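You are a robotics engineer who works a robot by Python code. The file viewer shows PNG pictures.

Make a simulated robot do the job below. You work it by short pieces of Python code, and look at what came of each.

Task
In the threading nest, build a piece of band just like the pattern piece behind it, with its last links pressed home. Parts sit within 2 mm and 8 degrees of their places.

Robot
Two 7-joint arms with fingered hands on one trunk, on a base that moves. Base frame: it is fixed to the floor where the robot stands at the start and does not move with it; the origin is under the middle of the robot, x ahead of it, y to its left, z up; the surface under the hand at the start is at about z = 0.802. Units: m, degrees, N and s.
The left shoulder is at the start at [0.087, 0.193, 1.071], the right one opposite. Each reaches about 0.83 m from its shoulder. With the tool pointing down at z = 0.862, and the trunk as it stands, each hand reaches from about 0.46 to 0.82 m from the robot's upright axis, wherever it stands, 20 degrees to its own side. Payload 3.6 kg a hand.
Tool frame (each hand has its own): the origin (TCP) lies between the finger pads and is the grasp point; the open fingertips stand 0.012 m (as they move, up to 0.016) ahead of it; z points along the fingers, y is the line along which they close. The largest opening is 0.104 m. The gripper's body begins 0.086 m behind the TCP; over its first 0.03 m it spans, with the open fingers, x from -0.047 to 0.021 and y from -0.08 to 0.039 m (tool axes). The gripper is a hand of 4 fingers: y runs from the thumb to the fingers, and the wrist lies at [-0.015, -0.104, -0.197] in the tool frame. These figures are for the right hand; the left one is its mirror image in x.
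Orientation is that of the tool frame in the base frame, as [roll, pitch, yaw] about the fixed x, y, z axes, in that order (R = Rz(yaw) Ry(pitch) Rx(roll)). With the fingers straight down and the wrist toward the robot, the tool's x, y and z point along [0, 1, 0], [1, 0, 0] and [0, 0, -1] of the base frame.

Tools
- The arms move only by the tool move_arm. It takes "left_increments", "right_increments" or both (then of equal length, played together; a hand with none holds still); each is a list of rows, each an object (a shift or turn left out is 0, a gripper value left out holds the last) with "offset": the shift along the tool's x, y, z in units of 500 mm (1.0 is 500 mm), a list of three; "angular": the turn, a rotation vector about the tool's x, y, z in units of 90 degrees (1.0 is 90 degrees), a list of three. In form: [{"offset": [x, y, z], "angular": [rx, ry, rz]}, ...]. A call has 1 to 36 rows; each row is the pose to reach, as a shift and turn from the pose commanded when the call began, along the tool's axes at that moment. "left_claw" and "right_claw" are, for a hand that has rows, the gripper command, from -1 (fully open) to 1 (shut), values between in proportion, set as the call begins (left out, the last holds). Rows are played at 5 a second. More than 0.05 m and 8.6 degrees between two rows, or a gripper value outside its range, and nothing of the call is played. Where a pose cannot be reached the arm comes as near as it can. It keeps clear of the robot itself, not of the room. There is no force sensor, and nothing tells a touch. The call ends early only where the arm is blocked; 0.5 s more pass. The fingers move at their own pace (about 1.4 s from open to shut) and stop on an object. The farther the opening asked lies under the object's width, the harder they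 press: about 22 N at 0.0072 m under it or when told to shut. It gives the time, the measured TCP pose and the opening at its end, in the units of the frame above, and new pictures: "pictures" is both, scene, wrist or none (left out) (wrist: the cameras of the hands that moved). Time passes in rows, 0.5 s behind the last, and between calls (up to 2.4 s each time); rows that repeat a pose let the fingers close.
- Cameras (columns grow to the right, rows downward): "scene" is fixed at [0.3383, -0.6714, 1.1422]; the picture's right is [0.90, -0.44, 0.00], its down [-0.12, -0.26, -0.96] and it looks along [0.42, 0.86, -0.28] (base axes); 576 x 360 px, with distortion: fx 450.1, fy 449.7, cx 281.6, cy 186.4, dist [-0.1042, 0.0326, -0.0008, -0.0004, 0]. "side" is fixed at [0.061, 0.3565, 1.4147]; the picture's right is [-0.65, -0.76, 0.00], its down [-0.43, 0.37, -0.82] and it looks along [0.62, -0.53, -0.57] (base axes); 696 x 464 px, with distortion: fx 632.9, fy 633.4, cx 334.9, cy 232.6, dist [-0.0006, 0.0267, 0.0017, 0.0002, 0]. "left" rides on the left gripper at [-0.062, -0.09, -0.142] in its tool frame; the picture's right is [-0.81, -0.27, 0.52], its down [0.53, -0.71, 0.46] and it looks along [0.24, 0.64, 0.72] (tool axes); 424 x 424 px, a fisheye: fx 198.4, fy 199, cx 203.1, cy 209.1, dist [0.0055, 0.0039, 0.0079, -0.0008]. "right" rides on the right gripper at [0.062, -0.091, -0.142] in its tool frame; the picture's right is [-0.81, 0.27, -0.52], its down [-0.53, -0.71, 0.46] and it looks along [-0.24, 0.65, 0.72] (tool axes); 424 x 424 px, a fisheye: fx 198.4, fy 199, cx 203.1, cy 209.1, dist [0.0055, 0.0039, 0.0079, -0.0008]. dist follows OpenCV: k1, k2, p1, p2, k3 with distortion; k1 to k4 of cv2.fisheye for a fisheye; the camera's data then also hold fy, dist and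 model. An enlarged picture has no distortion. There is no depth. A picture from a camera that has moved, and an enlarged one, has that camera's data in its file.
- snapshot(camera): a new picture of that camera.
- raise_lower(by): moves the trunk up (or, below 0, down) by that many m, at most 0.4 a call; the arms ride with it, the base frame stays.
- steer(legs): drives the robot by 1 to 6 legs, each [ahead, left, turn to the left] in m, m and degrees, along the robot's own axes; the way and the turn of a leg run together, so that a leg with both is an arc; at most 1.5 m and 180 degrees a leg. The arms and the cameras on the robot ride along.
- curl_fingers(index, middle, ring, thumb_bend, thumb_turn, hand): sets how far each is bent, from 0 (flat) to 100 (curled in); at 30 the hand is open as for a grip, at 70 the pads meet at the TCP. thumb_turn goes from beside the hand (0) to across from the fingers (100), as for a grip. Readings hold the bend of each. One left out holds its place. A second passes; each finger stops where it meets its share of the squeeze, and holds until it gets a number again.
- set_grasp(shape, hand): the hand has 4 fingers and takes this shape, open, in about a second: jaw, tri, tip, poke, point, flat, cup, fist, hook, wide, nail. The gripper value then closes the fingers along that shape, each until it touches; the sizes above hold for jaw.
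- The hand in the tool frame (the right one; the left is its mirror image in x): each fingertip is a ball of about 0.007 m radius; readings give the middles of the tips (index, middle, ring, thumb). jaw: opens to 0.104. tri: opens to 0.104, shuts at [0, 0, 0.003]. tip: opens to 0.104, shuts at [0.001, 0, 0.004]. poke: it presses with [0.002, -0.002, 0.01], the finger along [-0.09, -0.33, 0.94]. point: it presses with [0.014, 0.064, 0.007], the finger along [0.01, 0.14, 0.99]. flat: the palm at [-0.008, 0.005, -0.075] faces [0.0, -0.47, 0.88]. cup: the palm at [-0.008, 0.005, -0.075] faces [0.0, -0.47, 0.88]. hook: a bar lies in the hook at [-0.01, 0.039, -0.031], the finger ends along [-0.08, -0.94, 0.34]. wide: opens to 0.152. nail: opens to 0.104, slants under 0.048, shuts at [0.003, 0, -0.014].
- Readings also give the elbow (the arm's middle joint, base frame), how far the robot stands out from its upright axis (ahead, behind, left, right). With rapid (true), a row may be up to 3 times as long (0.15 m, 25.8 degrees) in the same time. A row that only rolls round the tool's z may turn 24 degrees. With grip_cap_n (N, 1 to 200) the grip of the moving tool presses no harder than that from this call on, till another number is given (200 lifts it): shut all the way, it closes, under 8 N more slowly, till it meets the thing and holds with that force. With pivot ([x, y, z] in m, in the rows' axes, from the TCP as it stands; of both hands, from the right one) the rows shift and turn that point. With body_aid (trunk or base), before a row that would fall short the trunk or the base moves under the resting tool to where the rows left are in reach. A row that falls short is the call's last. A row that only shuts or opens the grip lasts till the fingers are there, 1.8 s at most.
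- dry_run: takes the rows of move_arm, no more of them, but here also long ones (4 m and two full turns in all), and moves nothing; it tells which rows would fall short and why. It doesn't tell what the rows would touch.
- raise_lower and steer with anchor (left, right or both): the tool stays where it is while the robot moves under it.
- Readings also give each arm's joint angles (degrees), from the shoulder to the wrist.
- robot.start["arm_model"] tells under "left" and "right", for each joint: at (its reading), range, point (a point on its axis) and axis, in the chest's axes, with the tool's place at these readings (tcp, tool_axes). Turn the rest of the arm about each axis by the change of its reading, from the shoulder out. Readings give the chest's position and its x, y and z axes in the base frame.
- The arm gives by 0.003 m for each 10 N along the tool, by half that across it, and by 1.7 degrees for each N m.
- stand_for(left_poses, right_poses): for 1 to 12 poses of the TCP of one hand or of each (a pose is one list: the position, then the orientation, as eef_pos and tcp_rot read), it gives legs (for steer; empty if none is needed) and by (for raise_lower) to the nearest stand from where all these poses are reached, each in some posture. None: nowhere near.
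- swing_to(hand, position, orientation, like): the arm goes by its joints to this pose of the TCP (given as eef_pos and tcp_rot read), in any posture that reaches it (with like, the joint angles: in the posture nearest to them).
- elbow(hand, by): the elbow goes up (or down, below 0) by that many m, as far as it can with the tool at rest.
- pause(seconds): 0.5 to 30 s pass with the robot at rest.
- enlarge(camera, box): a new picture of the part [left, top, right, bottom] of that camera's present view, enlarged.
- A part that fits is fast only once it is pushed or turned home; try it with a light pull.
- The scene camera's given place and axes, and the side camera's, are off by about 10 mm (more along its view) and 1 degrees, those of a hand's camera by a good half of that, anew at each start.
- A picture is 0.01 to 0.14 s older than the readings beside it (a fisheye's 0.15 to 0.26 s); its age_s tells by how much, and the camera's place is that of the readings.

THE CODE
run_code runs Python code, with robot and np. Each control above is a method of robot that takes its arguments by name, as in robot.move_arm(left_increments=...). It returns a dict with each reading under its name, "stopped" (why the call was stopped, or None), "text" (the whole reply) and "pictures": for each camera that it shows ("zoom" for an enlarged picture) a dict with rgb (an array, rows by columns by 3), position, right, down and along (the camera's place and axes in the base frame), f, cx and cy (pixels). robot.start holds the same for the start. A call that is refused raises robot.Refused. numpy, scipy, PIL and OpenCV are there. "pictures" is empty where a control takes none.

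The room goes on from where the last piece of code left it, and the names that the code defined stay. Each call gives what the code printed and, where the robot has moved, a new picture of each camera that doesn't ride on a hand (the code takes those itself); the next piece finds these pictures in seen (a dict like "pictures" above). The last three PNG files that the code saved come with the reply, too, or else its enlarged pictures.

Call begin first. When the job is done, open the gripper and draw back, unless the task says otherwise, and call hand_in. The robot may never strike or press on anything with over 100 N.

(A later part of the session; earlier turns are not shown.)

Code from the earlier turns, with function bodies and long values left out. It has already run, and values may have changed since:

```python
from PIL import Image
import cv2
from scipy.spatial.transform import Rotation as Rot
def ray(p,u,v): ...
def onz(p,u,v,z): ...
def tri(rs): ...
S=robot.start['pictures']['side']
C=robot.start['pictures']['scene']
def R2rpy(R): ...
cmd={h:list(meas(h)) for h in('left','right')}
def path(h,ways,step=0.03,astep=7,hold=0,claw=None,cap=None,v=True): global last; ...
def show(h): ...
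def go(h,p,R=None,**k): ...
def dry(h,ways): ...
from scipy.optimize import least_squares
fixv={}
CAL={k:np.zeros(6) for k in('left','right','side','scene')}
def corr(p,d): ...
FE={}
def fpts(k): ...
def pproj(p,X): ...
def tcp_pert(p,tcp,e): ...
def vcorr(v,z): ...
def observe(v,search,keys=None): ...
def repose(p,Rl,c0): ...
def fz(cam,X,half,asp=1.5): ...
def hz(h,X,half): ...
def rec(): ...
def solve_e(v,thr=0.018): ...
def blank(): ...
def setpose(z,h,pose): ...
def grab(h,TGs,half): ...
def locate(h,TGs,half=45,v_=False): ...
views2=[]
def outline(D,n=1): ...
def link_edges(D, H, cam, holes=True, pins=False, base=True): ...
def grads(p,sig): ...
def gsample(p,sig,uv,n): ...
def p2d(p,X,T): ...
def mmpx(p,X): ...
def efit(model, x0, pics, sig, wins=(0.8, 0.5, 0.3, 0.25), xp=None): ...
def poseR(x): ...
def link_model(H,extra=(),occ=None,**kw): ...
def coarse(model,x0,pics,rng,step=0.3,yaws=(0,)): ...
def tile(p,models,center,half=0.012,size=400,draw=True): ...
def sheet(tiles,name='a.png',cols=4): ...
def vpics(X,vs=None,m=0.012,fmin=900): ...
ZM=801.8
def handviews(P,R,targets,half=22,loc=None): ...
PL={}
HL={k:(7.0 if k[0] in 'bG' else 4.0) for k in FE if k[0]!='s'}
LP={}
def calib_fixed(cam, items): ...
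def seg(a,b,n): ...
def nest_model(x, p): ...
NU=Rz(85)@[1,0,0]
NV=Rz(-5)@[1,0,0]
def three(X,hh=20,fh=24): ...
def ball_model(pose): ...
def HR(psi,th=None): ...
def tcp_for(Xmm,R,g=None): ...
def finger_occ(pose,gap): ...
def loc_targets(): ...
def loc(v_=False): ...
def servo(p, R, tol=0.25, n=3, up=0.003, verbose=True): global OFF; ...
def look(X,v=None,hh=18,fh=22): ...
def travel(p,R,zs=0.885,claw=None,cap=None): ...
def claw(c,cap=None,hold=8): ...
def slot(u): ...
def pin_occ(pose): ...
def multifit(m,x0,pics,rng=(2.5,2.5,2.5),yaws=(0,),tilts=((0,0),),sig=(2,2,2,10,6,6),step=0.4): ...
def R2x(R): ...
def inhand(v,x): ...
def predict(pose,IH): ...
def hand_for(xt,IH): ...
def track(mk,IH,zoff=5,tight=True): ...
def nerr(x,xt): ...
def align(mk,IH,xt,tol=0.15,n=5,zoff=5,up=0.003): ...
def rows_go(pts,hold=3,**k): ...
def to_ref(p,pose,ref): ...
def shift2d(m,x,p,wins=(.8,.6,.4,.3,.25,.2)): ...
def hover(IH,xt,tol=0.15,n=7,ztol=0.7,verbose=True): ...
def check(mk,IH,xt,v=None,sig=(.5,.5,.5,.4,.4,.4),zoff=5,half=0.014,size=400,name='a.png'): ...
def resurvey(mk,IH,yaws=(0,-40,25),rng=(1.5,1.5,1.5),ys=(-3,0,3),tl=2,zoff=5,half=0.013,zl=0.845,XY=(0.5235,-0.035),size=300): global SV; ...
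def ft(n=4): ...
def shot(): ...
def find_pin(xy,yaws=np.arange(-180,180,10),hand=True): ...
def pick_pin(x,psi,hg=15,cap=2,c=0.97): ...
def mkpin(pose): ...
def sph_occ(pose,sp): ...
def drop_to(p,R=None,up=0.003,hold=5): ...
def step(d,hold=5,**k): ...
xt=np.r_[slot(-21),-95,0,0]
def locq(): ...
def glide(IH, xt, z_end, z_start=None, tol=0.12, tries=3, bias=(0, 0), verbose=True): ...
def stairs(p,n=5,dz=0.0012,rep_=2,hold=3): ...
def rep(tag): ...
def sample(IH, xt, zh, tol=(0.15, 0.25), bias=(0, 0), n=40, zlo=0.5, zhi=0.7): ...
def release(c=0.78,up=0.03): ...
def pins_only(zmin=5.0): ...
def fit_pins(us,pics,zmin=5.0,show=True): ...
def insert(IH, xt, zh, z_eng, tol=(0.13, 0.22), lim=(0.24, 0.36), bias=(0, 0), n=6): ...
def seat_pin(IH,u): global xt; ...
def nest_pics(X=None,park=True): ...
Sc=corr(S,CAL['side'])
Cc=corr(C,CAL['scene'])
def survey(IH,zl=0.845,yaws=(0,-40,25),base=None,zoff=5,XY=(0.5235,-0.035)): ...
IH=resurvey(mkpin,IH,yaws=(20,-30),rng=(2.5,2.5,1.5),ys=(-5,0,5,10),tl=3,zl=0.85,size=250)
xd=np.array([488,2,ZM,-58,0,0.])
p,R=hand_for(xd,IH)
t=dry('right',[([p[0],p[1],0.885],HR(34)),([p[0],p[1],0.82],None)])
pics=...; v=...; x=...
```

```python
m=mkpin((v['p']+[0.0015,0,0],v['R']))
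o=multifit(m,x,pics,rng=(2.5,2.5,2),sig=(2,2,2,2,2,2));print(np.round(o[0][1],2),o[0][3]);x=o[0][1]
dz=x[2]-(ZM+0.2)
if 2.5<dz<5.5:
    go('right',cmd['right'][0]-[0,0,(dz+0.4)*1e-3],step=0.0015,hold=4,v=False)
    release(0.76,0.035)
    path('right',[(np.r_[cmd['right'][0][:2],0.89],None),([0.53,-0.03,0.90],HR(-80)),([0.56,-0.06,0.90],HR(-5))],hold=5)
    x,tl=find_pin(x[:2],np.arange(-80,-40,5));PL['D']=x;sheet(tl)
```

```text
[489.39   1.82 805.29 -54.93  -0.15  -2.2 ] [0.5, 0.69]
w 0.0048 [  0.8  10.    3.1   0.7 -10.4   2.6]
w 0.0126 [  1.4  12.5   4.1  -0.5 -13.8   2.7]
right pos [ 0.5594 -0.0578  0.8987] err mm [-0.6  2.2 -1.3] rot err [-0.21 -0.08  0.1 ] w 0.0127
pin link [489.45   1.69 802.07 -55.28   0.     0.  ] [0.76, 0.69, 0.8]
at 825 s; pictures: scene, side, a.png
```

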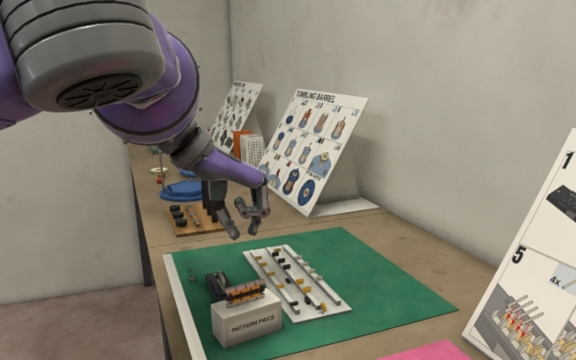

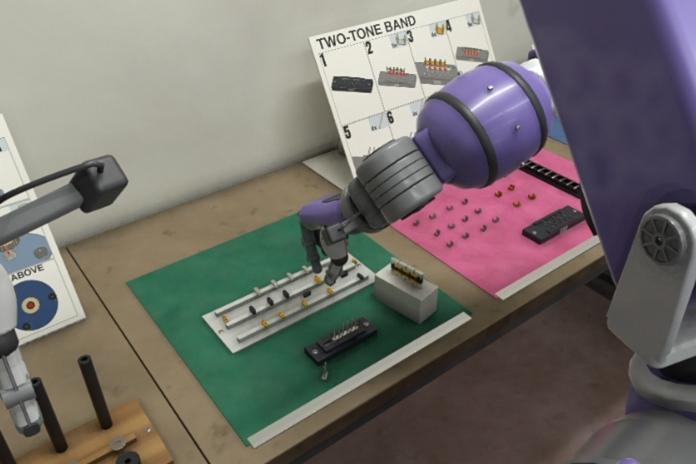

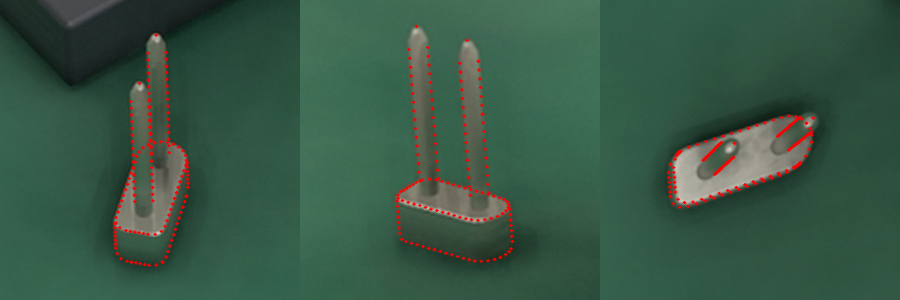

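```python
IH=pick_pin(x,x[3]+90-5)
go('right',cmd['right'][0]+[0,0,0.012],v=False)
IH=resurvey(mkpin,IH,yaws=(25,-40,0),rng=(2.5,2.5,1.5),ys=(-5,0,5),tl=3,zl=0.85,size=200);print(IH[0],R2x(IH[1]),ft(2))
Image.open('a.png').save('b.png')
pv=np.array([shift2d(SV[2],SV[3],p)[0] for p in SV[1]])
if np.median(np.abs(pv))<0.1: seat_pin(IH,21)
```

```text
servo err [-0.53  1.05 -0.01] [ 0.2  0.3 -0.1] 3
  servo err [ 0.31  0.19 -0.17] [ 0.1  0.2 -0. ] 3
  servo err [-0.15 -0.86 -0.06] [0.2 0.2 0. ] 3
 at grasp [-0.    0.35  0.17] 2
w 0.0086 [  1.3  10.1   4.1  -0.2 -10.5   3.2]
w 0.0 [ 2.5  3.7  4.4 -0.6 -8.6  3.2]
 change [-0.29 -0.7  -0.52  1.59 -2.78  1.27] [0.77, 0.46, 0.5, 0.57, 0.56, 0.19, 0.29]
 change [-0.45 -0.67 -0.5   1.09 -1.69  0.35] [0.86, 0.55, 0.55, 0.38, 0.49, 0.18, 0.25]
 change [-0.51 -0.73 -0.53  0.86 -2.81 -1.3 ] [0.74, 0.47, 0.61, 0.37, 0.6, 0.1, 0.22]
 per view [[-0.04, 0.04], [0.11, -0.05], [-0.3, -0.08], [0.12, -0.15], [0.06, 0.05], [-0.08, -1.41], [-0.01, -0.03]]
[-0.6191 -1.465  19.5261] [173.1779   2.2741 176.7316] [[2.5, 3.7, 4.4], [-0.1, -6.0, 2.9]]
  hover after 4 tries: 0.02,0.01,0.4 rot [-0. -0.  0.]
  down 0.01,-0.12,5.0 | 0.10,-0.16,3.8 | 0.12,-0.15,3.0 | 0.14,-0.37,2.1
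by hand [ 0.1  -0.32  2.03 -0.    0.01  0.06] seen [ 0.17 -0.19  2.93 -1.09 -1.08  0.73] [0.43, 0.38, 0.45]
at 862 s; pictures: scene, side, b.png, a.png
```

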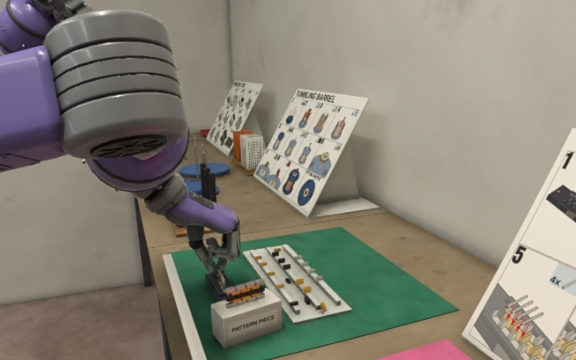

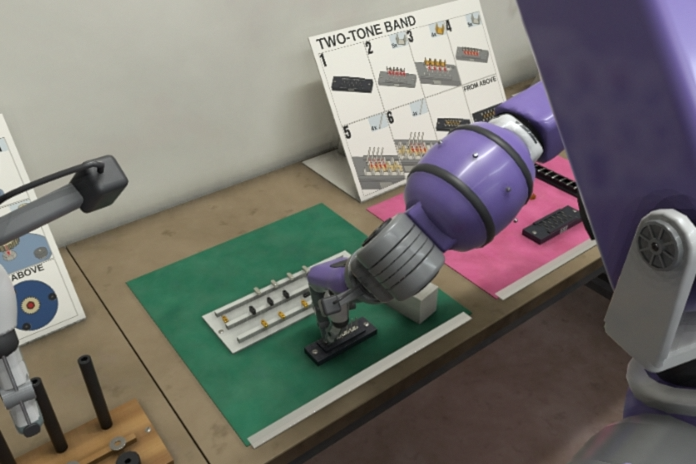

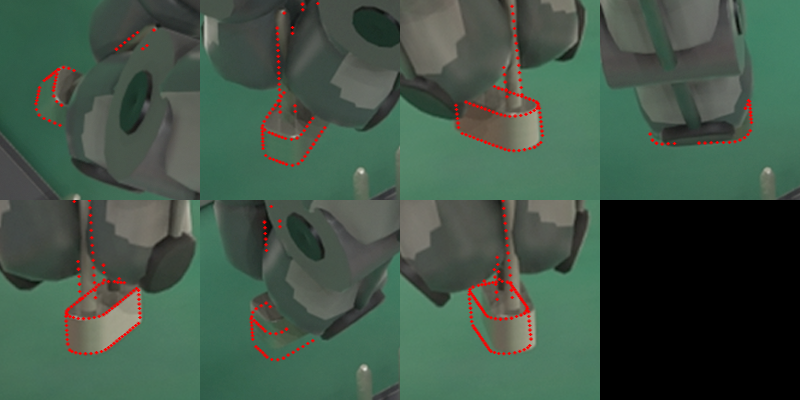

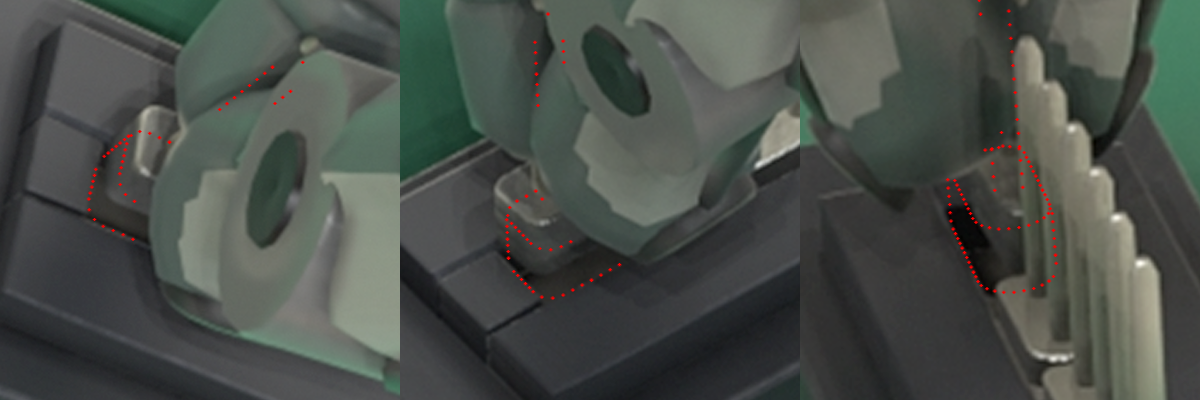

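```python
step([0,0,5]);print(ft(2))
IH=resurvey(mkpin,IH,yaws=(25,-40,0),rng=(3,3,2),ys=(-10,-5,0,5),tl=4,zl=0.85,size=260);print(IH[0],R2x(IH[1]),ft(2))
```

```text
[[1.6, 2.7, 4.3], [-0.3, -6.5, 1.3]]
 change [ 1.44  2.16 -1.41  5.41  3.32 -2.35] [0.22, 0.27, 0.27, 0.89, 0.74, 0.64, 0.42]
 change [ 1.43  2.1  -1.39  5.34  2.41 -2.93] [0.25, 0.22, 0.28, 0.83, 0.71, 0.68, 0.45]
 change [ 1.68  2.27 -1.44  6.27  4.21  2.76] [0.23, 0.17, 0.22, 0.65, 0.59, 0.58, 0.51]
 per view [[1.16, 0.49], [0.75, -1.03], [-0.05, -0.41], [0.0, -0.09], [-0.01, 0.01], [-0.0, 0.06], [0.07, 0.22]]
[ 1.0841  0.3401 21.1263] [167.9986  -1.3966 174.1747] [[1.6, 2.7, 4.3], [-0.3, -6.5, 1.3]]
at 872 s; pictures: scene, side, a.png
```

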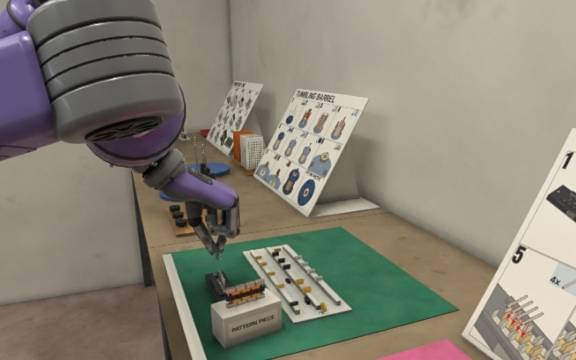

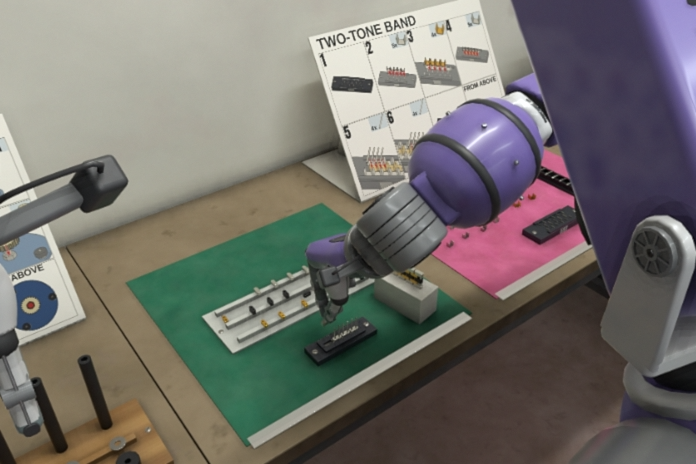

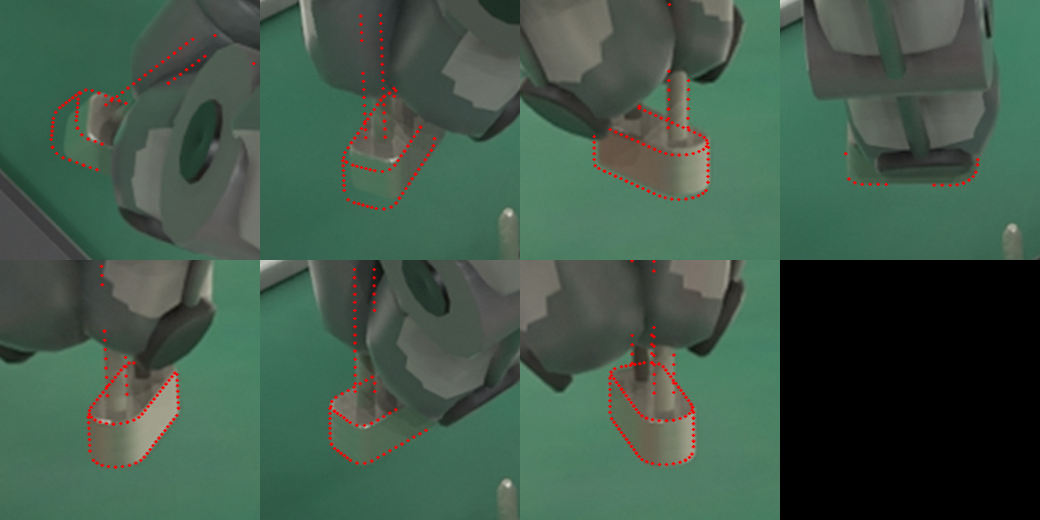

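```python
def set_down_pin(IH,xy=(526,24),yaw=-100):
    xd=np.array([xy[0],xy[1],ZM,yaw,0,0.]);p,R=hand_for(xd+[0,0,4,0,0,0],IH)
    path('right',[(np.r_[p[:2],cmd['right'][0][2]],R,0.03),(p,None,0.012)],hold=4,astep=8,v=False)
    v=loc(True);pose=(v['p'],v['R']);x0=predict(pose,IH);Xc=(x0[:3]+[0,0,8])*1e-3
    v,pics=look(Xc,v,hh=26,fh=26);m=mkpin(pose);pics=[pics[0],pics[2]]
    o=multifit(m,x0,pics,rng=(3,3,2),yaws=(-8,0,8),tilts=[(0,0),(0,5),(0,-5),(5,0),(-5,0)],step=0.5)
    x=o[0][1];print(np.round(x0,1),np.round(x,1),o[0][3])
    sheet([tile(q,[(m,x)],Xc,0.02,350) for q in pics])
    return inhand(v,x),x,v
IH,x,v=set_down_pin(IH)
```

```text
true-cmd [-0.31  1.26  0.75] [ 0.02 -0.09 -0.12] read-cmd [-0.8  2.2  0.7] 8
[ 525.7   25.3  806.6 -100.1    0.     0.1] [525.9  25.2 806.2 -99.8   0.5  -0.3] [0.65, 0.65]
at 874 s; pictures: scene, side, a.png
```

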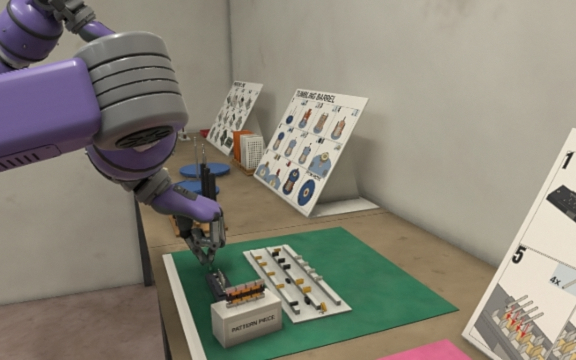

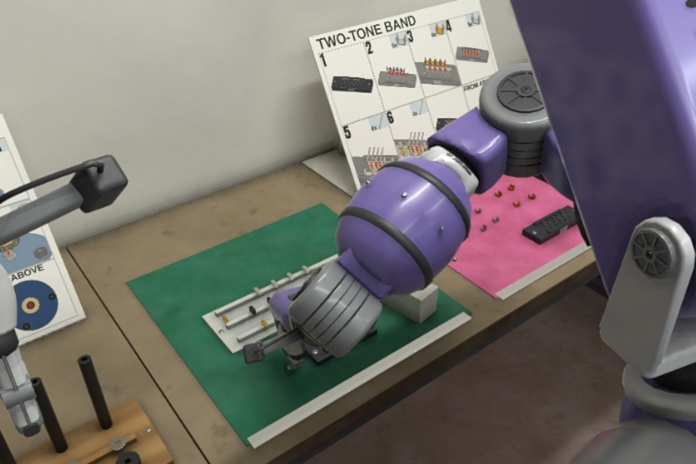

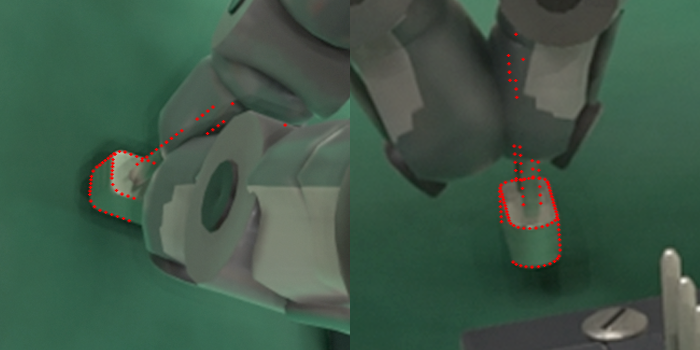

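```python
go('right',cmd['right'][0]-[0,0,(x[2]-ZM+0.1)*1e-3],step=0.0015,hold=4,v=False)
release(0.76,0.035)
path('right',[(np.r_[cmd['right'][0][:2],0.89],None),([0.56,-0.05,0.90],HR(-5))],hold=5,v=False)
x,tl=find_pin(x[:2],np.arange(-130,-70,5));PL['D']=x;sheet(tl,'b.png')
IH=pick_pin(x,x[3]+90-4,cap=1.5)
go('right',cmd['right'][0]+[0,0,0.012],v=False)
IH=resurvey(mkpin,IH,yaws=(25,-40,0),rng=(2.5,2.5,1.5),ys=(-5,0,5),tl=3,zl=0.85,size=200);print(IH[0],R2x(IH[1]),ft(2))
```

```text
w 0.0073 [  1.2  10.1   3.6   0.3 -11.2   2.6]
w 0.0137 [  1.5  13.2   4.4   0.3 -13.9   1.5]
pin link [ 525.77   24.32  802.05 -106.37    0.     -0.  ] [0.6, 0.56, 0.79]
  servo err [-0.41  1.36  0.22] [ 0.2 -0.1  0.1] 6
  servo err [-0.16 -0.    0.04] [ 0.2 -0.   0.2] 6
 at grasp [ 0.42 -0.2   0.05] 6
w 0.0077 [  0.9   9.3   4.1   0.1 -10.4   2.4]
w 0.0005 [ 1.7  6.   3.5  0.2 -8.8  3. ]
 change [-0.09  0.63  0.32  1.79  2.2   0.36] [0.8, 0.78, 0.79, 0.55, 0.77, 0.79, 0.67]
 change [-0.09  0.64  0.32  1.8   2.3   0.41] [0.82, 0.74, 0.77, 0.55, 0.76, 0.85, 0.65]
 change [-0.09  0.62  0.32  1.79  2.19  0.36] [0.8, 0.78, 0.79, 0.55, 0.76, 0.79, 0.65]
 per view [[0.05, -0.02], [-0.03, -0.03], [0.04, -0.02], [0.09, 0.04], [-0.01, 0.11], [-0.06, 0.04], [-0.1, -0.04]]
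[ 0.896  -1.0978 18.6254] [174.5307  -2.4355 175.8694] [[1.7, 6.0, 3.5], [0.2, -8.8, 3.0]]
at 904 s; pictures: scene, side, b.png, a.png
```

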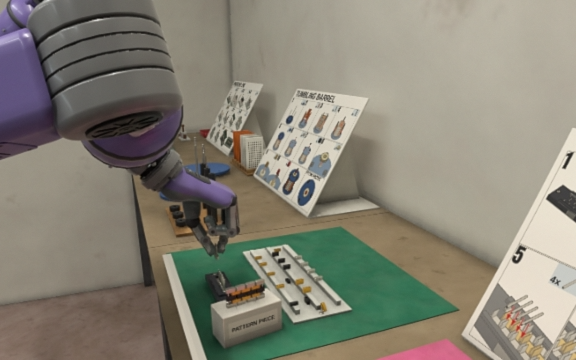

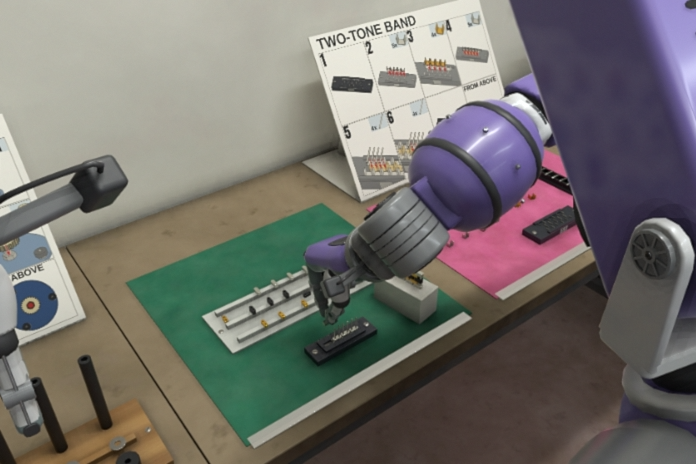

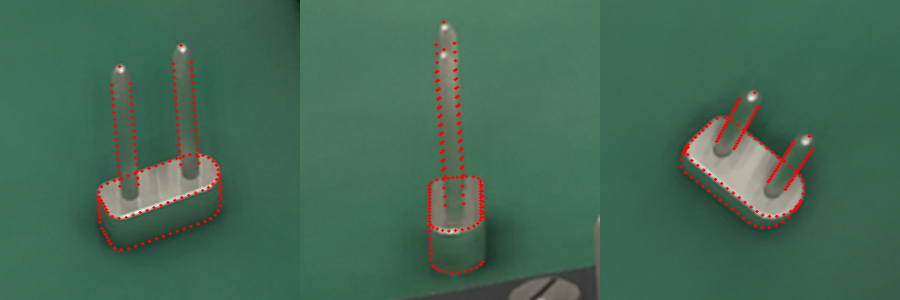

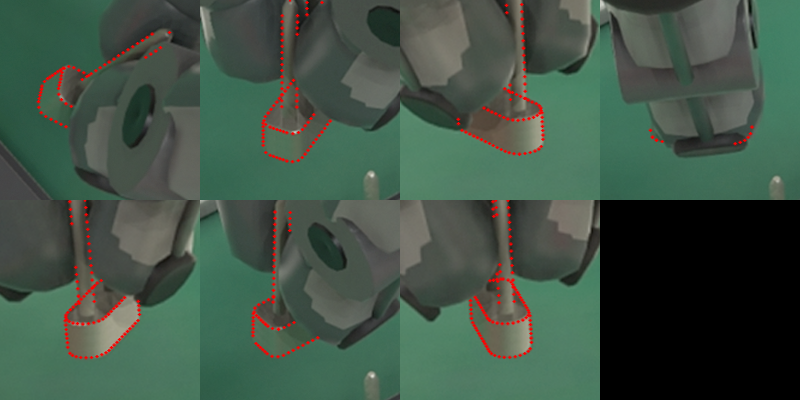

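```python
def insert(IH,xt,zh,z_eng,tol=(0.13,0.22),lim=(0.24,0.36),bias=(0,0),n=6,mk=None,zoff=5,qmin=0.45):
    for t in range(n):
        v=sample(IH,xt,zh,tol,bias)
        if v is None: return None
        if mk is not None:
            v,x,tl=check(mk,IH,xt,zoff=zoff);d=nerr(x,predict((v['p'],v['R']),IH))
            if np.abs(d[:3]).max()>0.4 or np.sort(CHQ)[1]<qmin: print('  link may have moved in the hand',np.round(d,2));return None
        ok=True;log=[]
        while True:
            step([0,0,-1.2],4);v=locq();e=nerr(predict((v['p'],v['R']),IH),xt);log.append('%.2f,%.2f,%.1f'%tuple(e[:3]))
            if e[2]<z_eng: break
            if abs(e[0]-bias[0])>lim[0] or abs(e[1]-bias[1])>lim[1]: ok=False;break
        print('  down',' | '.join(log))
        if ok: return v
def check(mk,IH,xt,v=None,sig=(.5,.5,.5,.4,.4,.4),zoff=5,half=0.014,size=360,name='a.png'):
    global CHQ
    v=v or loc();pose=(v['p'],v['R']);x0=predict(pose,IH);Xc=(x0[:3]+[0,0,zoff])*1e-3
    v,pics=look(Xc,v);m=mk(pose)
    x,s,q=efit(m,x0,pics,sig,wins=(.6,.5,.4,.3,.25,.2));CHQ=q
    print('by hand',np.round(nerr(x0,xt),2),'seen',np.round(nerr(x,xt),2),q)
    tl=[tile(p,[(m,x)],Xc,half,size) for p in pics]
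    if name: sheet(tl,name)
    return v,x,tl
def seat_pin(IH,u):
    global xt
    xt=np.r_[slot(u),-95,0,0]
    p,R=hand_for(xt+[0,0,34,0,0,0],IH);go('right',p,R,v=False)
    v=insert(IH,xt,5.7,2.5,bias=(-0.07,0.08),mk=mkpin)
    if v is None: return
    v,x,t0=check(mkpin,IH,xt,sig=(1,1,1,1,1,1))
    e=nerr(x,xt);eh=nerr(predict((v['p'],v['R']),IH),xt)
    if e[2]-eh[2]<0.45:
        while eh[2]>0.1:
            step([0,0,-1.2],4);v=locq();eh=nerr(predict((v['p'],v['R']),IH),xt)
        v,x,t1=check(mkpin,IH,xt,sig=(1,1,1,1,1,1));sheet(t0+t1,cols=3)
seat_pin(IH,21)
```

```text
hover after 8 tries: 0.08,0.19,-0.3 rot [ 0.2 -0.1  0. ]
by hand [-0.07  0.37  5.29  0.2  -0.13  0.08] seen [ 0.09  0.18  5.43  0.23  0.14 -0.06] [0.78, 0.74, 0.33]
  down -0.06,0.35,4.3 | -0.00,0.24,3.4 | -0.02,0.38,1.8
by hand [ 0.05  0.26  1.98  0.21 -0.1   0.05] seen [0.17 0.24 2.02 0.76 0.15 0.12] [0.72, 0.52, 0.37]
by hand [ 0.11  0.13  0.01  0.17 -0.1   0.03] seen [ 0.05  0.48 -0.09  0.74 -0.23  0.95] [0.55, 0.52, 0.49]
at 930 s; pictures: scene, side, a.png
```

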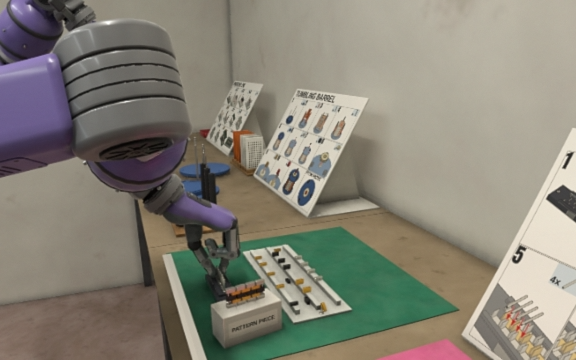

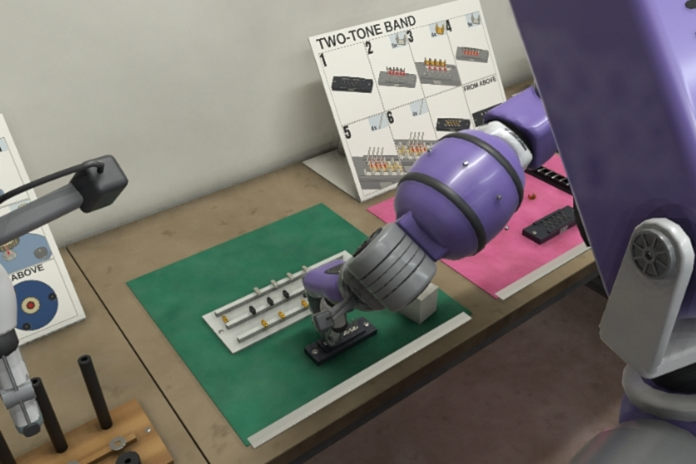

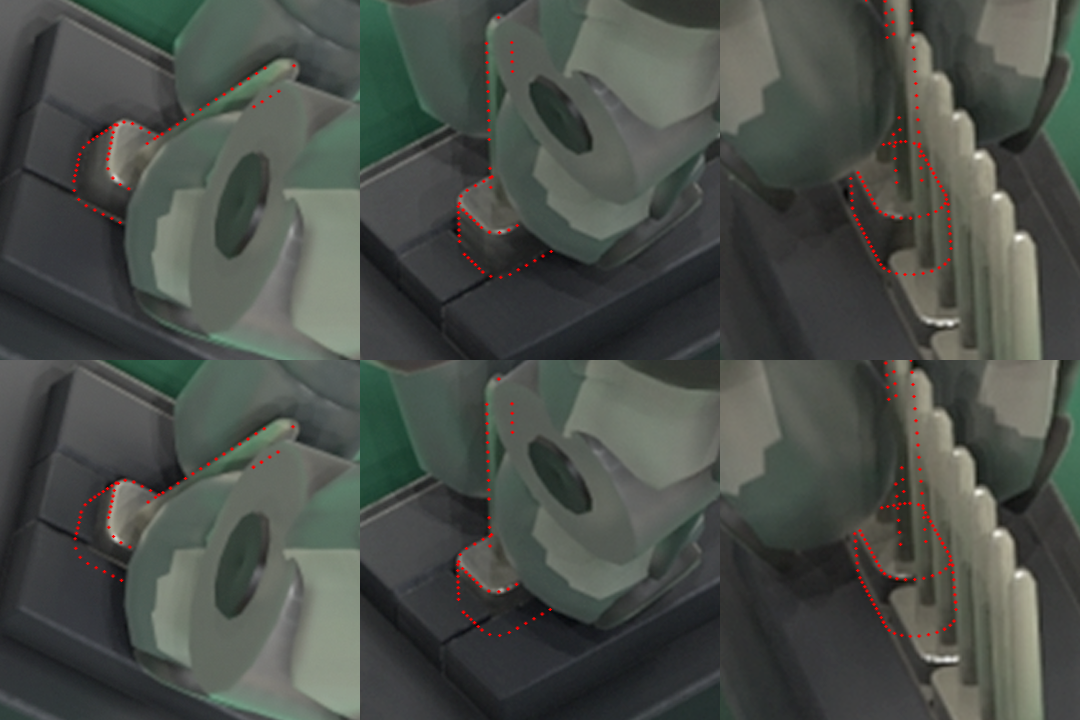

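```python
release()
pics=nest_pics();PINS=fit_pins([-21,-7,7,21],pics);Image.open('a.png').save('b.png')
# tray frame: TU along the rails (+y), TV across (+x)
TC=(FE['sTL']['c']+FE['sTR']['c'])/2*1e3;TU=NU;TV=NV
def tray(X): d=np.array(X[:3])-TC;return np.array([d@TU,d@TV,X[2]])
def untray(u,v,z): return np.r_[(TC+u*TU+v*TV)[:2],z]
for k in LP: print(k,np.round(tray(LP[k]),2),end='; ')
def rails_model(x,p):
    v0,v1,v2,hw,ul,ur,z=x;S_=[]
    for vv in(v0,v1,v2):
        for s in(1,-1): S_.append(seg(untray(ur,vv+s*hw,z),untray(ul,vv+s*hw,z),90))
        for u in(ul,ur): S_.append(seg(untray(u,vv-hw,z),untray(u,vv+hw,z),6))
    X=np.vstack([s[0] for s in S_]);return X*1e-3,np.vstack([s[1] for s in S_]),np.ones(len(X))
rp_=[vcorr(v,z) for v in views2[:6]+[fixv['side']] for z in v['z'][:5]]
xr,s,q=efit(rails_model,[-32,0,32,3.3,112,-112,813.77],rp_,[1,1,1,1,3,3,.1],wins=(2.5,2,1.5,1,.6,.4,.3));print('\nrails',np.round(xr,2))
cp=[];tl=[]
for i,(u,vv) in enumerate([(398,105),(496,116),(590,125),(684,135)]):
    X=np.array([0.71-vv*3e-4-0.006,0.09-u*3e-4+0.005,0.816]);pics=vpics(X,views2+[fixv['side'],fixv['scene']],0.012,800)
    m=link_model(5.0,('H',),holes=False);x=coarse(m,[X[0]*1e3,X[1]*1e3,813.77,-5,0,0,5],pics,(5,5,0),0.5)
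    x,s,q=efit(m,x,pics,[1,1,.1,3,.01,.01,1]);LP['c%d'%(i+1)]=x[:6];HL['c%d'%(i+1)]=5.0;print('cap',np.round(x,2),np.round(tray(x),1),q)
    tl.append(tile(pics[0],[(m,x)],x[:3]*1e-3,0.012,250))
sheet(tl)
```

```text
w 0.0057 [  1.4   9.3   3.5   0.9 -10.8   3.5]
w 0.0121 [  1.2  12.4   4.5   1.  -14.    3. ]
slot -21 [-0.01  0.04 -0.04 -0.12  0.08  0.  ] [0.66, 0.81, 0.61] tips u,v [(np.float64(-24.55), np.float64(0.03)), (np.float64(-17.55), np.float64(0.05))]
slot -7 [-0.    0.15  0.05 -0.18  0.13 -0.38] [0.79, 0.84, 0.51] tips u,v [(np.float64(-10.56), np.float64(0.31)), (np.float64(-3.56), np.float64(0.33))]
slot 7 [-0.13  0.19 -0.08  0.08 -0.12 -0.01] [0.85, 0.83, 0.56] tips u,v [(np.float64(3.42), np.float64(0.2)), (np.float64(10.42), np.float64(0.19))]
slot 21 [-0.08  0.03 -0.05  1.2   0.04  0.02] [0.81, 0.88, 0.5] tips u,v [(np.float64(17.4), np.float64(0.09)), (np.float64(24.4), np.float64(-0.06))]
gF [105.22  16.27 805.66]; b1 [ 69.73   0.02 813.66]; b2 [ 40.27   0.68 813.68]; b3 [ 13.94  -0.05 813.76]; G1 [-41.85  -0.11 813.74]; G2 [-69.75  -0.12 813.71]; g1 [ 69.76 -31.92 813.82]; g2 [ 41.84 -31.93 813.77]; g3 [  2.94 -31.48 813.81]; g4 [-41.86 -31.96 813.79]; kT [-97.54 -31.99 813.88]; kF [-16.35  -9.86 805.83]; bF [-86.62  -7.01 805.8 ]; 
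rails [ -31.95   -0.09   31.77    3.43  111.43 -111.46  813.45]
cap [670.98 -24.78 813.67  -5.48  -0.    -0.     5.09] [ 42.6  32.2 813.7] [0.74, 0.71, 0.77]
cap [667.89 -53.34 813.7   -5.59  -0.     0.     5.07] [ 13.9  31.7 813.7] [0.68, 0.65]
cap [665.61 -81.18 813.66  -5.08  -0.    -0.     5.04] [-14.   31.8 813.7] [0.71, 0.66, 0.8]
cap [ 663.16 -108.89  813.66   -5.18   -0.      0.      5.09] [-41.8  31.8 813.7] [0.7, 0.81]
at 936 s; pictures: scene, side, b.png, a.png
```

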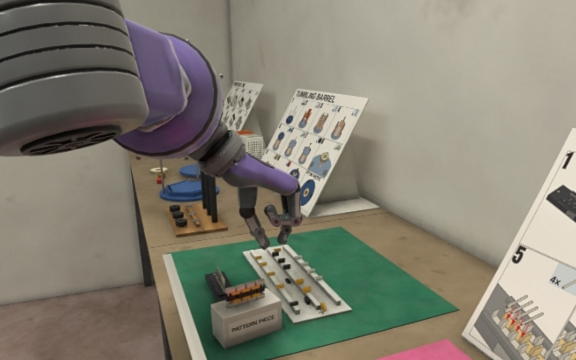

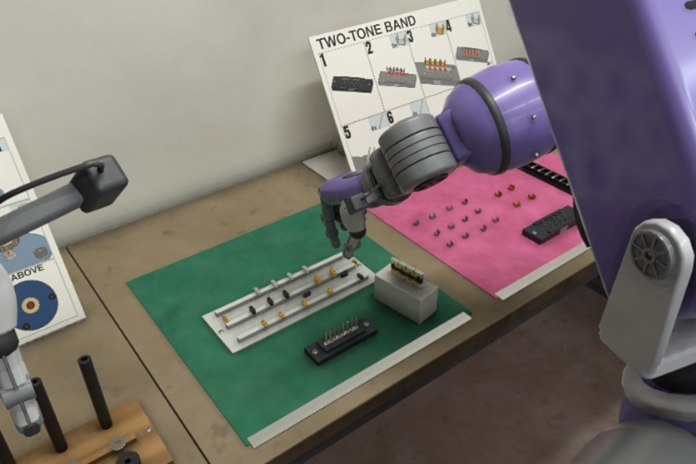

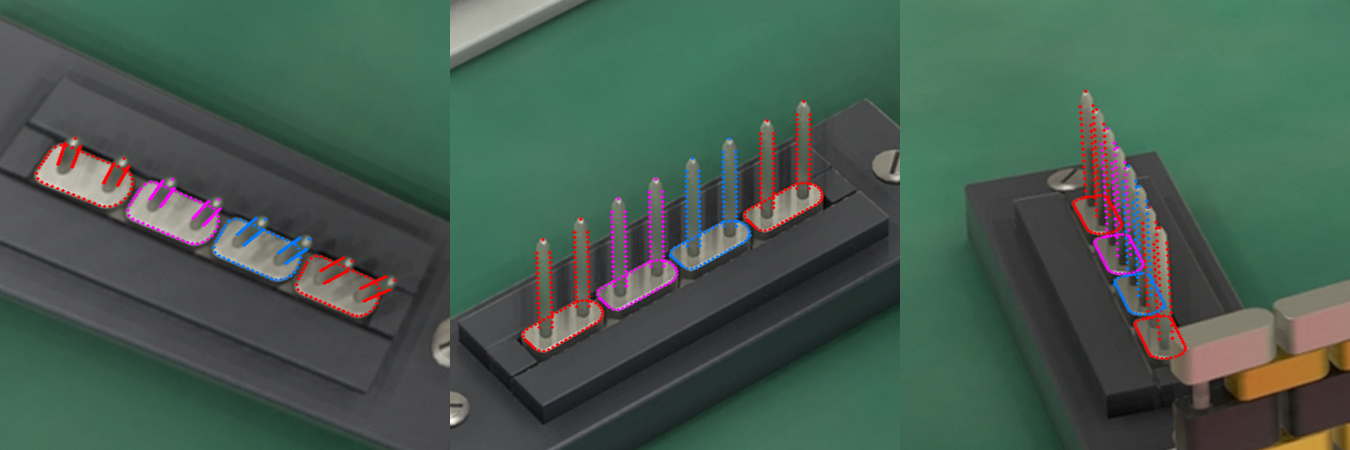

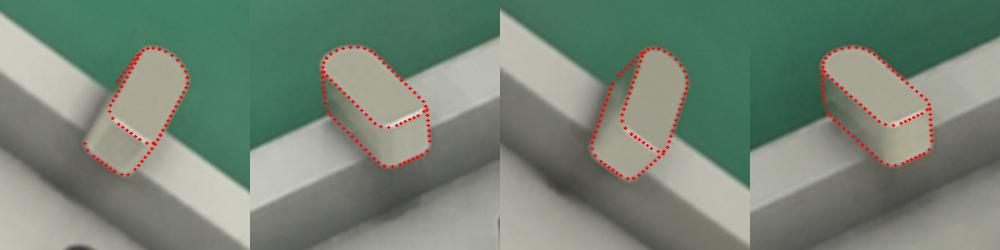

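```python
for psi in(60,85,95,-95):
    print(psi,[dry('right',[([P[0],P[1],0.89],HR(psi/2)),([P[0],P[1],0.89],HR(psi)),(P,None)])[:9] for P in([0.60,-0.10,0.82],[0.61,0.01,0.82],[0.67,-0.025,0.82],[0.66,0.04,0.81])])
Pt=np.array([0.53,-0.04,0.885]);Cc=corr(C,CAL['scene']);d=Pt-Cc['position'];d/=np.linalg.norm(d)
yy=np.cross(d,[0,0,1.]);yy/=np.linalg.norm(yy);Rp=np.c_[d,yy,np.cross(d,yy)];print(R2rpy(Rp))
go('right',Pt,Rp,hold=5);v=loc(True)
def profile(v,x0=0.002,hy=0.045,z0=-0.032,z1=0.018,res=0.0001):
    p=fz('scene',v['p']+v['R']@[0,0,-0.007],22,1.6)
    ys=-hy+np.arange(int(2*hy/res))*res;zs=z0+np.arange(int((z1-z0)/res))*res;ZZ,YY=np.meshgrid(zs,ys,indexing='ij')
    X=v['p']+np.stack([np.full(ZZ.size,x0),YY.ravel(),ZZ.ravel()],1)@v['R'].T
    uv=pproj(p,X).reshape(*ZZ.shape,2).astype(np.float32);im=cv2.remap(p['rgb'].astype(np.uint8),uv[...,0],uv[...,1],cv2.INTER_CUBIC)
    im=(255*(im/255.)**0.7).astype(np.uint8)
    for y in np.arange(-40,41,10):
        for z in np.arange(-30,16,5):
            cv2.drawMarker(im,(int((y*1e-3+hy)/res),int((z*1e-3-z0)/res)),(255,255,0) if (y or z) else (255,0,0),cv2.MARKER_CROSS,7,1)
    return im
tl=[]
claw(0.88,2,8);tl.append(profile(v,0.0003))
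last=robot.set_grasp(shape='nail',hand='right')
for c in(0.68,0.86,0.93):
    claw(c,2,10);tl.append(profile(v,0.003))
Image.fromarray(np.vstack([np.hstack(tl[:2]),np.hstack(tl[2:])])).resize((1500,833),Image.LANCZOS).save('a.png')
```

```text
60 ['right han', 'right han', 'right han', 'right han']
85 ['right han', 'right han', 'right han', 'right han']
95 ['right han', 'right han', 'right han', 'right han']
-95 ['every row', 'right han', 'right han', 'right han']
[180.      21.8843  73.2664]
right pos [ 0.5292 -0.0395  0.885 ] err mm [-0.8  0.5  0. ] rot err [-0.04 -0.08  0.07] w 0.0121
true-cmd [-0.49  0.57 -0.6 ] [-0.02 -0.13 -0.03] read-cmd [-0.8  0.5  0. ] 15
w 0.0067 [ 0.5  9.9  4.  -0.8 -9.9  3.2]
w 0.0167 [  2.1  15.1 -13.9   1.8 -16.9 -15.4]
w 0.0095 [  3.   11.  -14.5   2.1 -10.7 -15.1]
w 0.0047 [  3.9   8.6 -13.2   3.1 -10.3 -14.3]
at 953 s; pictures: scene, side, a.png
```

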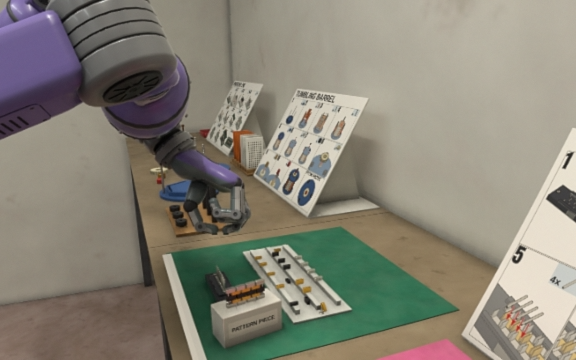

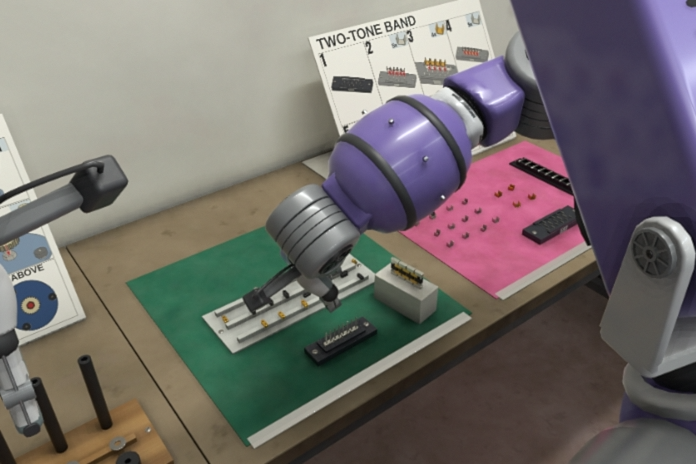

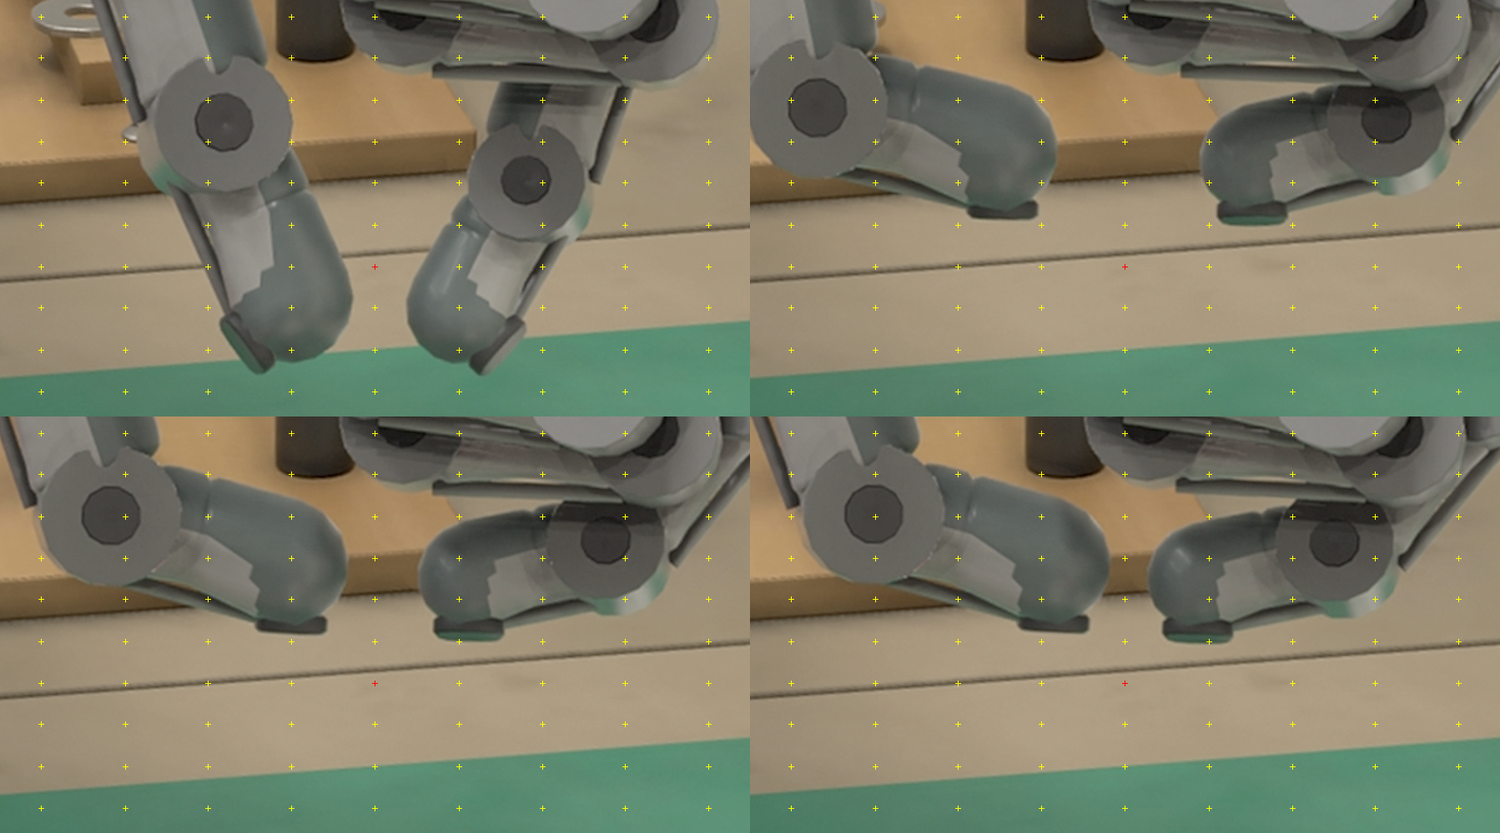

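```python
go('right',[0.55,-0.08,0.92],HR(0,0),hold=2)
print(last['right_joint angles'])
print(dry('right',[([0.60,-0.10,0.89],HR(40,0)),([0.60,-0.10,0.89],HR(85,0)),([0.60,-0.10,0.81],None)])[:400])
print(dry('right',[([0.61,0.01,0.89],HR(-40,0)),([0.61,0.01,0.89],HR(-95,0)),([0.61,0.01,0.81],None)])[:400])
AM=robot.start['arm_model']['right']
def fk(q,AM=AM):
    R=np.eye(3);t=np.zeros(3);pts=[]
    for i in range(7):
        a=np.array(AM['axis'][i]);a=a/np.linalg.norm(a);p=np.array(AM['point'][i]);Ri=Rot.from_rotvec(a*np.radians(q[i]-AM['at'][i])).as_matrix()
        pts.append(R@p+t);t=t+R@(p-Ri@p);R=R@Ri
    Rc=np.array(last['chest axes']).T;pc=np.array(last['chest position'])
    return pc+Rc@(R@np.array(AM['tcp'])+t),Rc@R@np.array(AM['tool_axes']).T,[pc+Rc@p for p in pts]
p_,R_,_=fk(last['right_joint angles']);print(p_,R2rpy(R_))
lo,hi=np.array(AM['range']).T
def ik(p,R,q0,w=0.0005):
    def f(q):
        a,B,_=fk(q);return np.r_[(a-p)*1e3,np.degrees(Rot.from_matrix(B@R.T).as_rotvec())*3,w*(q-q0)*10]
    s=least_squares(f,np.clip(q0,lo+3,hi-3),bounds=(lo+2,hi-2),max_nfev=60);return s.x,np.linalg.norm(s.fun[:6])
for q0 in([110,40,-60,105,50,-92,55],[135,33,-110,120,48,-80,110]):
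    for P,psi in(([0.521,-0.055,0.83],-5),([0.521,-0.055,0.83],-40),([0.60,-0.10,0.81],85),([0.61,0.01,0.81],85),([0.67,-0.025,0.81],85),([0.66,0.04,0.80],82),([0.62,-0.15,0.81],-5)):
        q,e=ik(np.array(P),HR(psi,0),np.array(q0,float));print(P,psi,np.round(q),round(e,1),np.round(fk(q)[2][3],2))
blank()
```

```text
right pos [ 0.5486 -0.079   0.9188] err mm [-1.4  1.  -1.2] rot err [ 0.  -0.1  0.2] w 0.0047
[147.8, 37.1, -107.3, 114.5, -111.7, 71.9, -97.5]
right hand would fall short: row 4, 5, 6, 7, 8 (row 4: joint 7 at its end (1 is at the shoulder); short by 0.0 m and 10.0 degrees; another posture of the arm reaches the last pose; with body_aid the robot looks for a place from which the rows are in reach)
right fingertips at the last pose, as now bent (base frame): [[0.596, -0.089, 0.823], [0.608, -0.103, 0.858], [0.624, -0.107, 0.866], [0.596, -
right hand would fall short: row 8, 9 (row 8: the arm would meet the robot's body; short by 0.01 m and 0.0 degrees; the last pose is in reach with the trunk moved by -0.05 m; with body_aid the robot looks for a place from which the rows are in reach)
right fingertips at the last pose, as now bent (base frame): [[0.613, 0.002, 0.823], [0.601, 0.016, 0.858], [0.585, 0.021, 0.866], [0.613, 0.021, 0.8
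[ 0.5498 -0.0782  0.9198] [179.9364  -0.0038  90.1301]
[0.521, -0.055, 0.83] -5 [  99.   31.  -69.  119.   37. -101.   77.] 0.0 [ 0.35 -0.33  0.95]
[0.521, -0.055, 0.83] -40 [ 116.   23.  -87.  109.   51. -113.  119.] 0.0 [ 0.38 -0.28  1.02]
[0.6, -0.1, 0.81] 85 [ 98.  30. -52.  72.  90. -81. -53.] 0.0 [ 0.35 -0.33  0.95]
[0.61, 0.01, 0.81] 85 [103.  16. -58.  64.  86. -76. -47.] 0.0 [ 0.38 -0.25  0.96]
[0.67, -0.025, 0.81] 85 [109.   5. -46.  31.  79. -82. -68.] 0.0 [ 0.39 -0.2   1.  ]
[0.66, 0.04, 0.8] 82 [107.   0. -48.  35.  76. -76. -59.] 0.0 [ 0.39 -0.17  0.98]
[0.62, -0.15, 0.81] -5 [ 99.  40. -65. 100.  40. -81.  59.] 0.0 [ 0.33 -0.37  0.96]
[0.521, -0.055, 0.83] -5 [ 136.   32. -110.  119.   54.  -77.  100.] 0.0 [ 0.36 -0.33  1.11]
[0.521, -0.055, 0.83] -40 [ 133.   21. -106.  109.   64.  -98.  129.] 0.0 [ 0.39 -0.28  1.1 ]
[0.6, -0.1, 0.81] 85 [ 132.   33. -114.   72.  138.  -53.  -67.] 0.0 [ 0.36 -0.34  1.09]
[0.61, 0.01, 0.81] 85 [120.  20. -93.  64. 116. -58. -51.] 0.1 [ 0.39 -0.27  1.04]
[0.67, -0.025, 0.81] 85 [121.   9. -95.  31. 128. -69. -71.] 0.0 [ 0.4  -0.21  1.04]
[0.66, 0.04, 0.8] 82 [115.   4. -78.  35. 107. -66. -59.] 0.0 [ 0.4  -0.19  1.01]
[0.62, -0.15, 0.81] -5 [ 134.   40. -112.  100.   56.  -60.   79.] 0.0 [ 0.34 -0.37  1.09]
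at 954 s; pictures: scene, side, a.png
```

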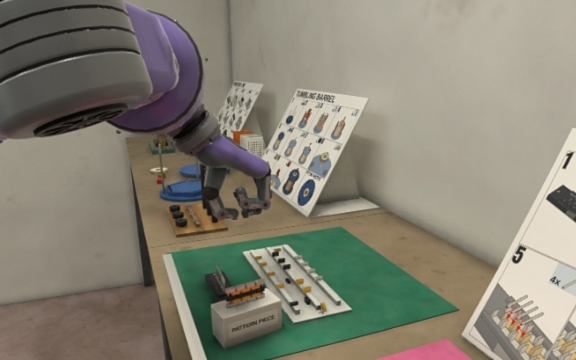

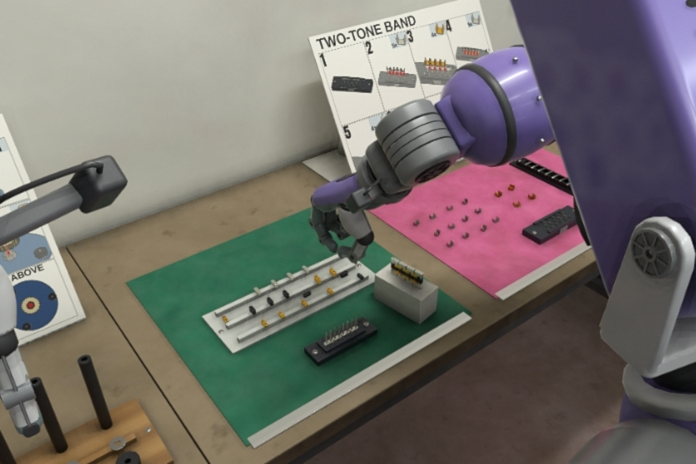

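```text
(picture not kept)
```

```python
Ph=np.array([0.52,-0.20,1.06]);go('right',Ph,HR(0,0),hold=2)
q=np.array(last['right_joint angles']);q0=q.copy();q0[4]+=180;q0[5]*=-1;q0[6]+=180
qf,e=ik(Ph,HR(0,0),q0);print(q,np.round(qf),e)
tr=np.array([fk(q+(qf-q)*t)[0] for t in np.linspace(0,1,11)]);print(np.round(tr,2).T)
try:
    last=robot.swing_to(hand='right',position=Ph.tolist(),orientation=R2rpy(HR(0,0)).tolist(),like=qf.tolist())
    cmd['right']=[Ph.copy(),HR(0,0)];print(last['stopped'],last['right_joint angles']);show('right')
except robot.Refused as e: print(e)
blank()
```

```text
right pos [ 0.5187 -0.1983  1.0596] err mm [-1.3  1.7 -0.4] rot err [ 0.  -0.1  0.1] w 0.0047
[ 151.5   56.5  -85.1  112.9  -96.5   88.9 -123.8] [151.  57. -85. 113.  83. -89.  56.] 4.4813957249450196e-06
[[ 0.52  0.49  0.47  0.46  0.49  0.54  0.59  0.63  0.63  0.59  0.52]
 [-0.2  -0.1  -0.03  0.   -0.01 -0.05 -0.1  -0.15 -0.18 -0.19 -0.2 ]
 [ 1.06  1.08  1.15  1.24  1.31  1.35  1.34  1.28  1.2   1.12  1.06]]
None [148.9, 56.3, -81.6, 112.5, 82.6, -90.7, 55.7]
right pos [ 0.5199 -0.2011  1.0602] err mm [-0.1 -1.1  0.2] rot err [ 0.   0.  -0.1] w 0.0047
at 961 s; pictures: scene, side, a.png
```

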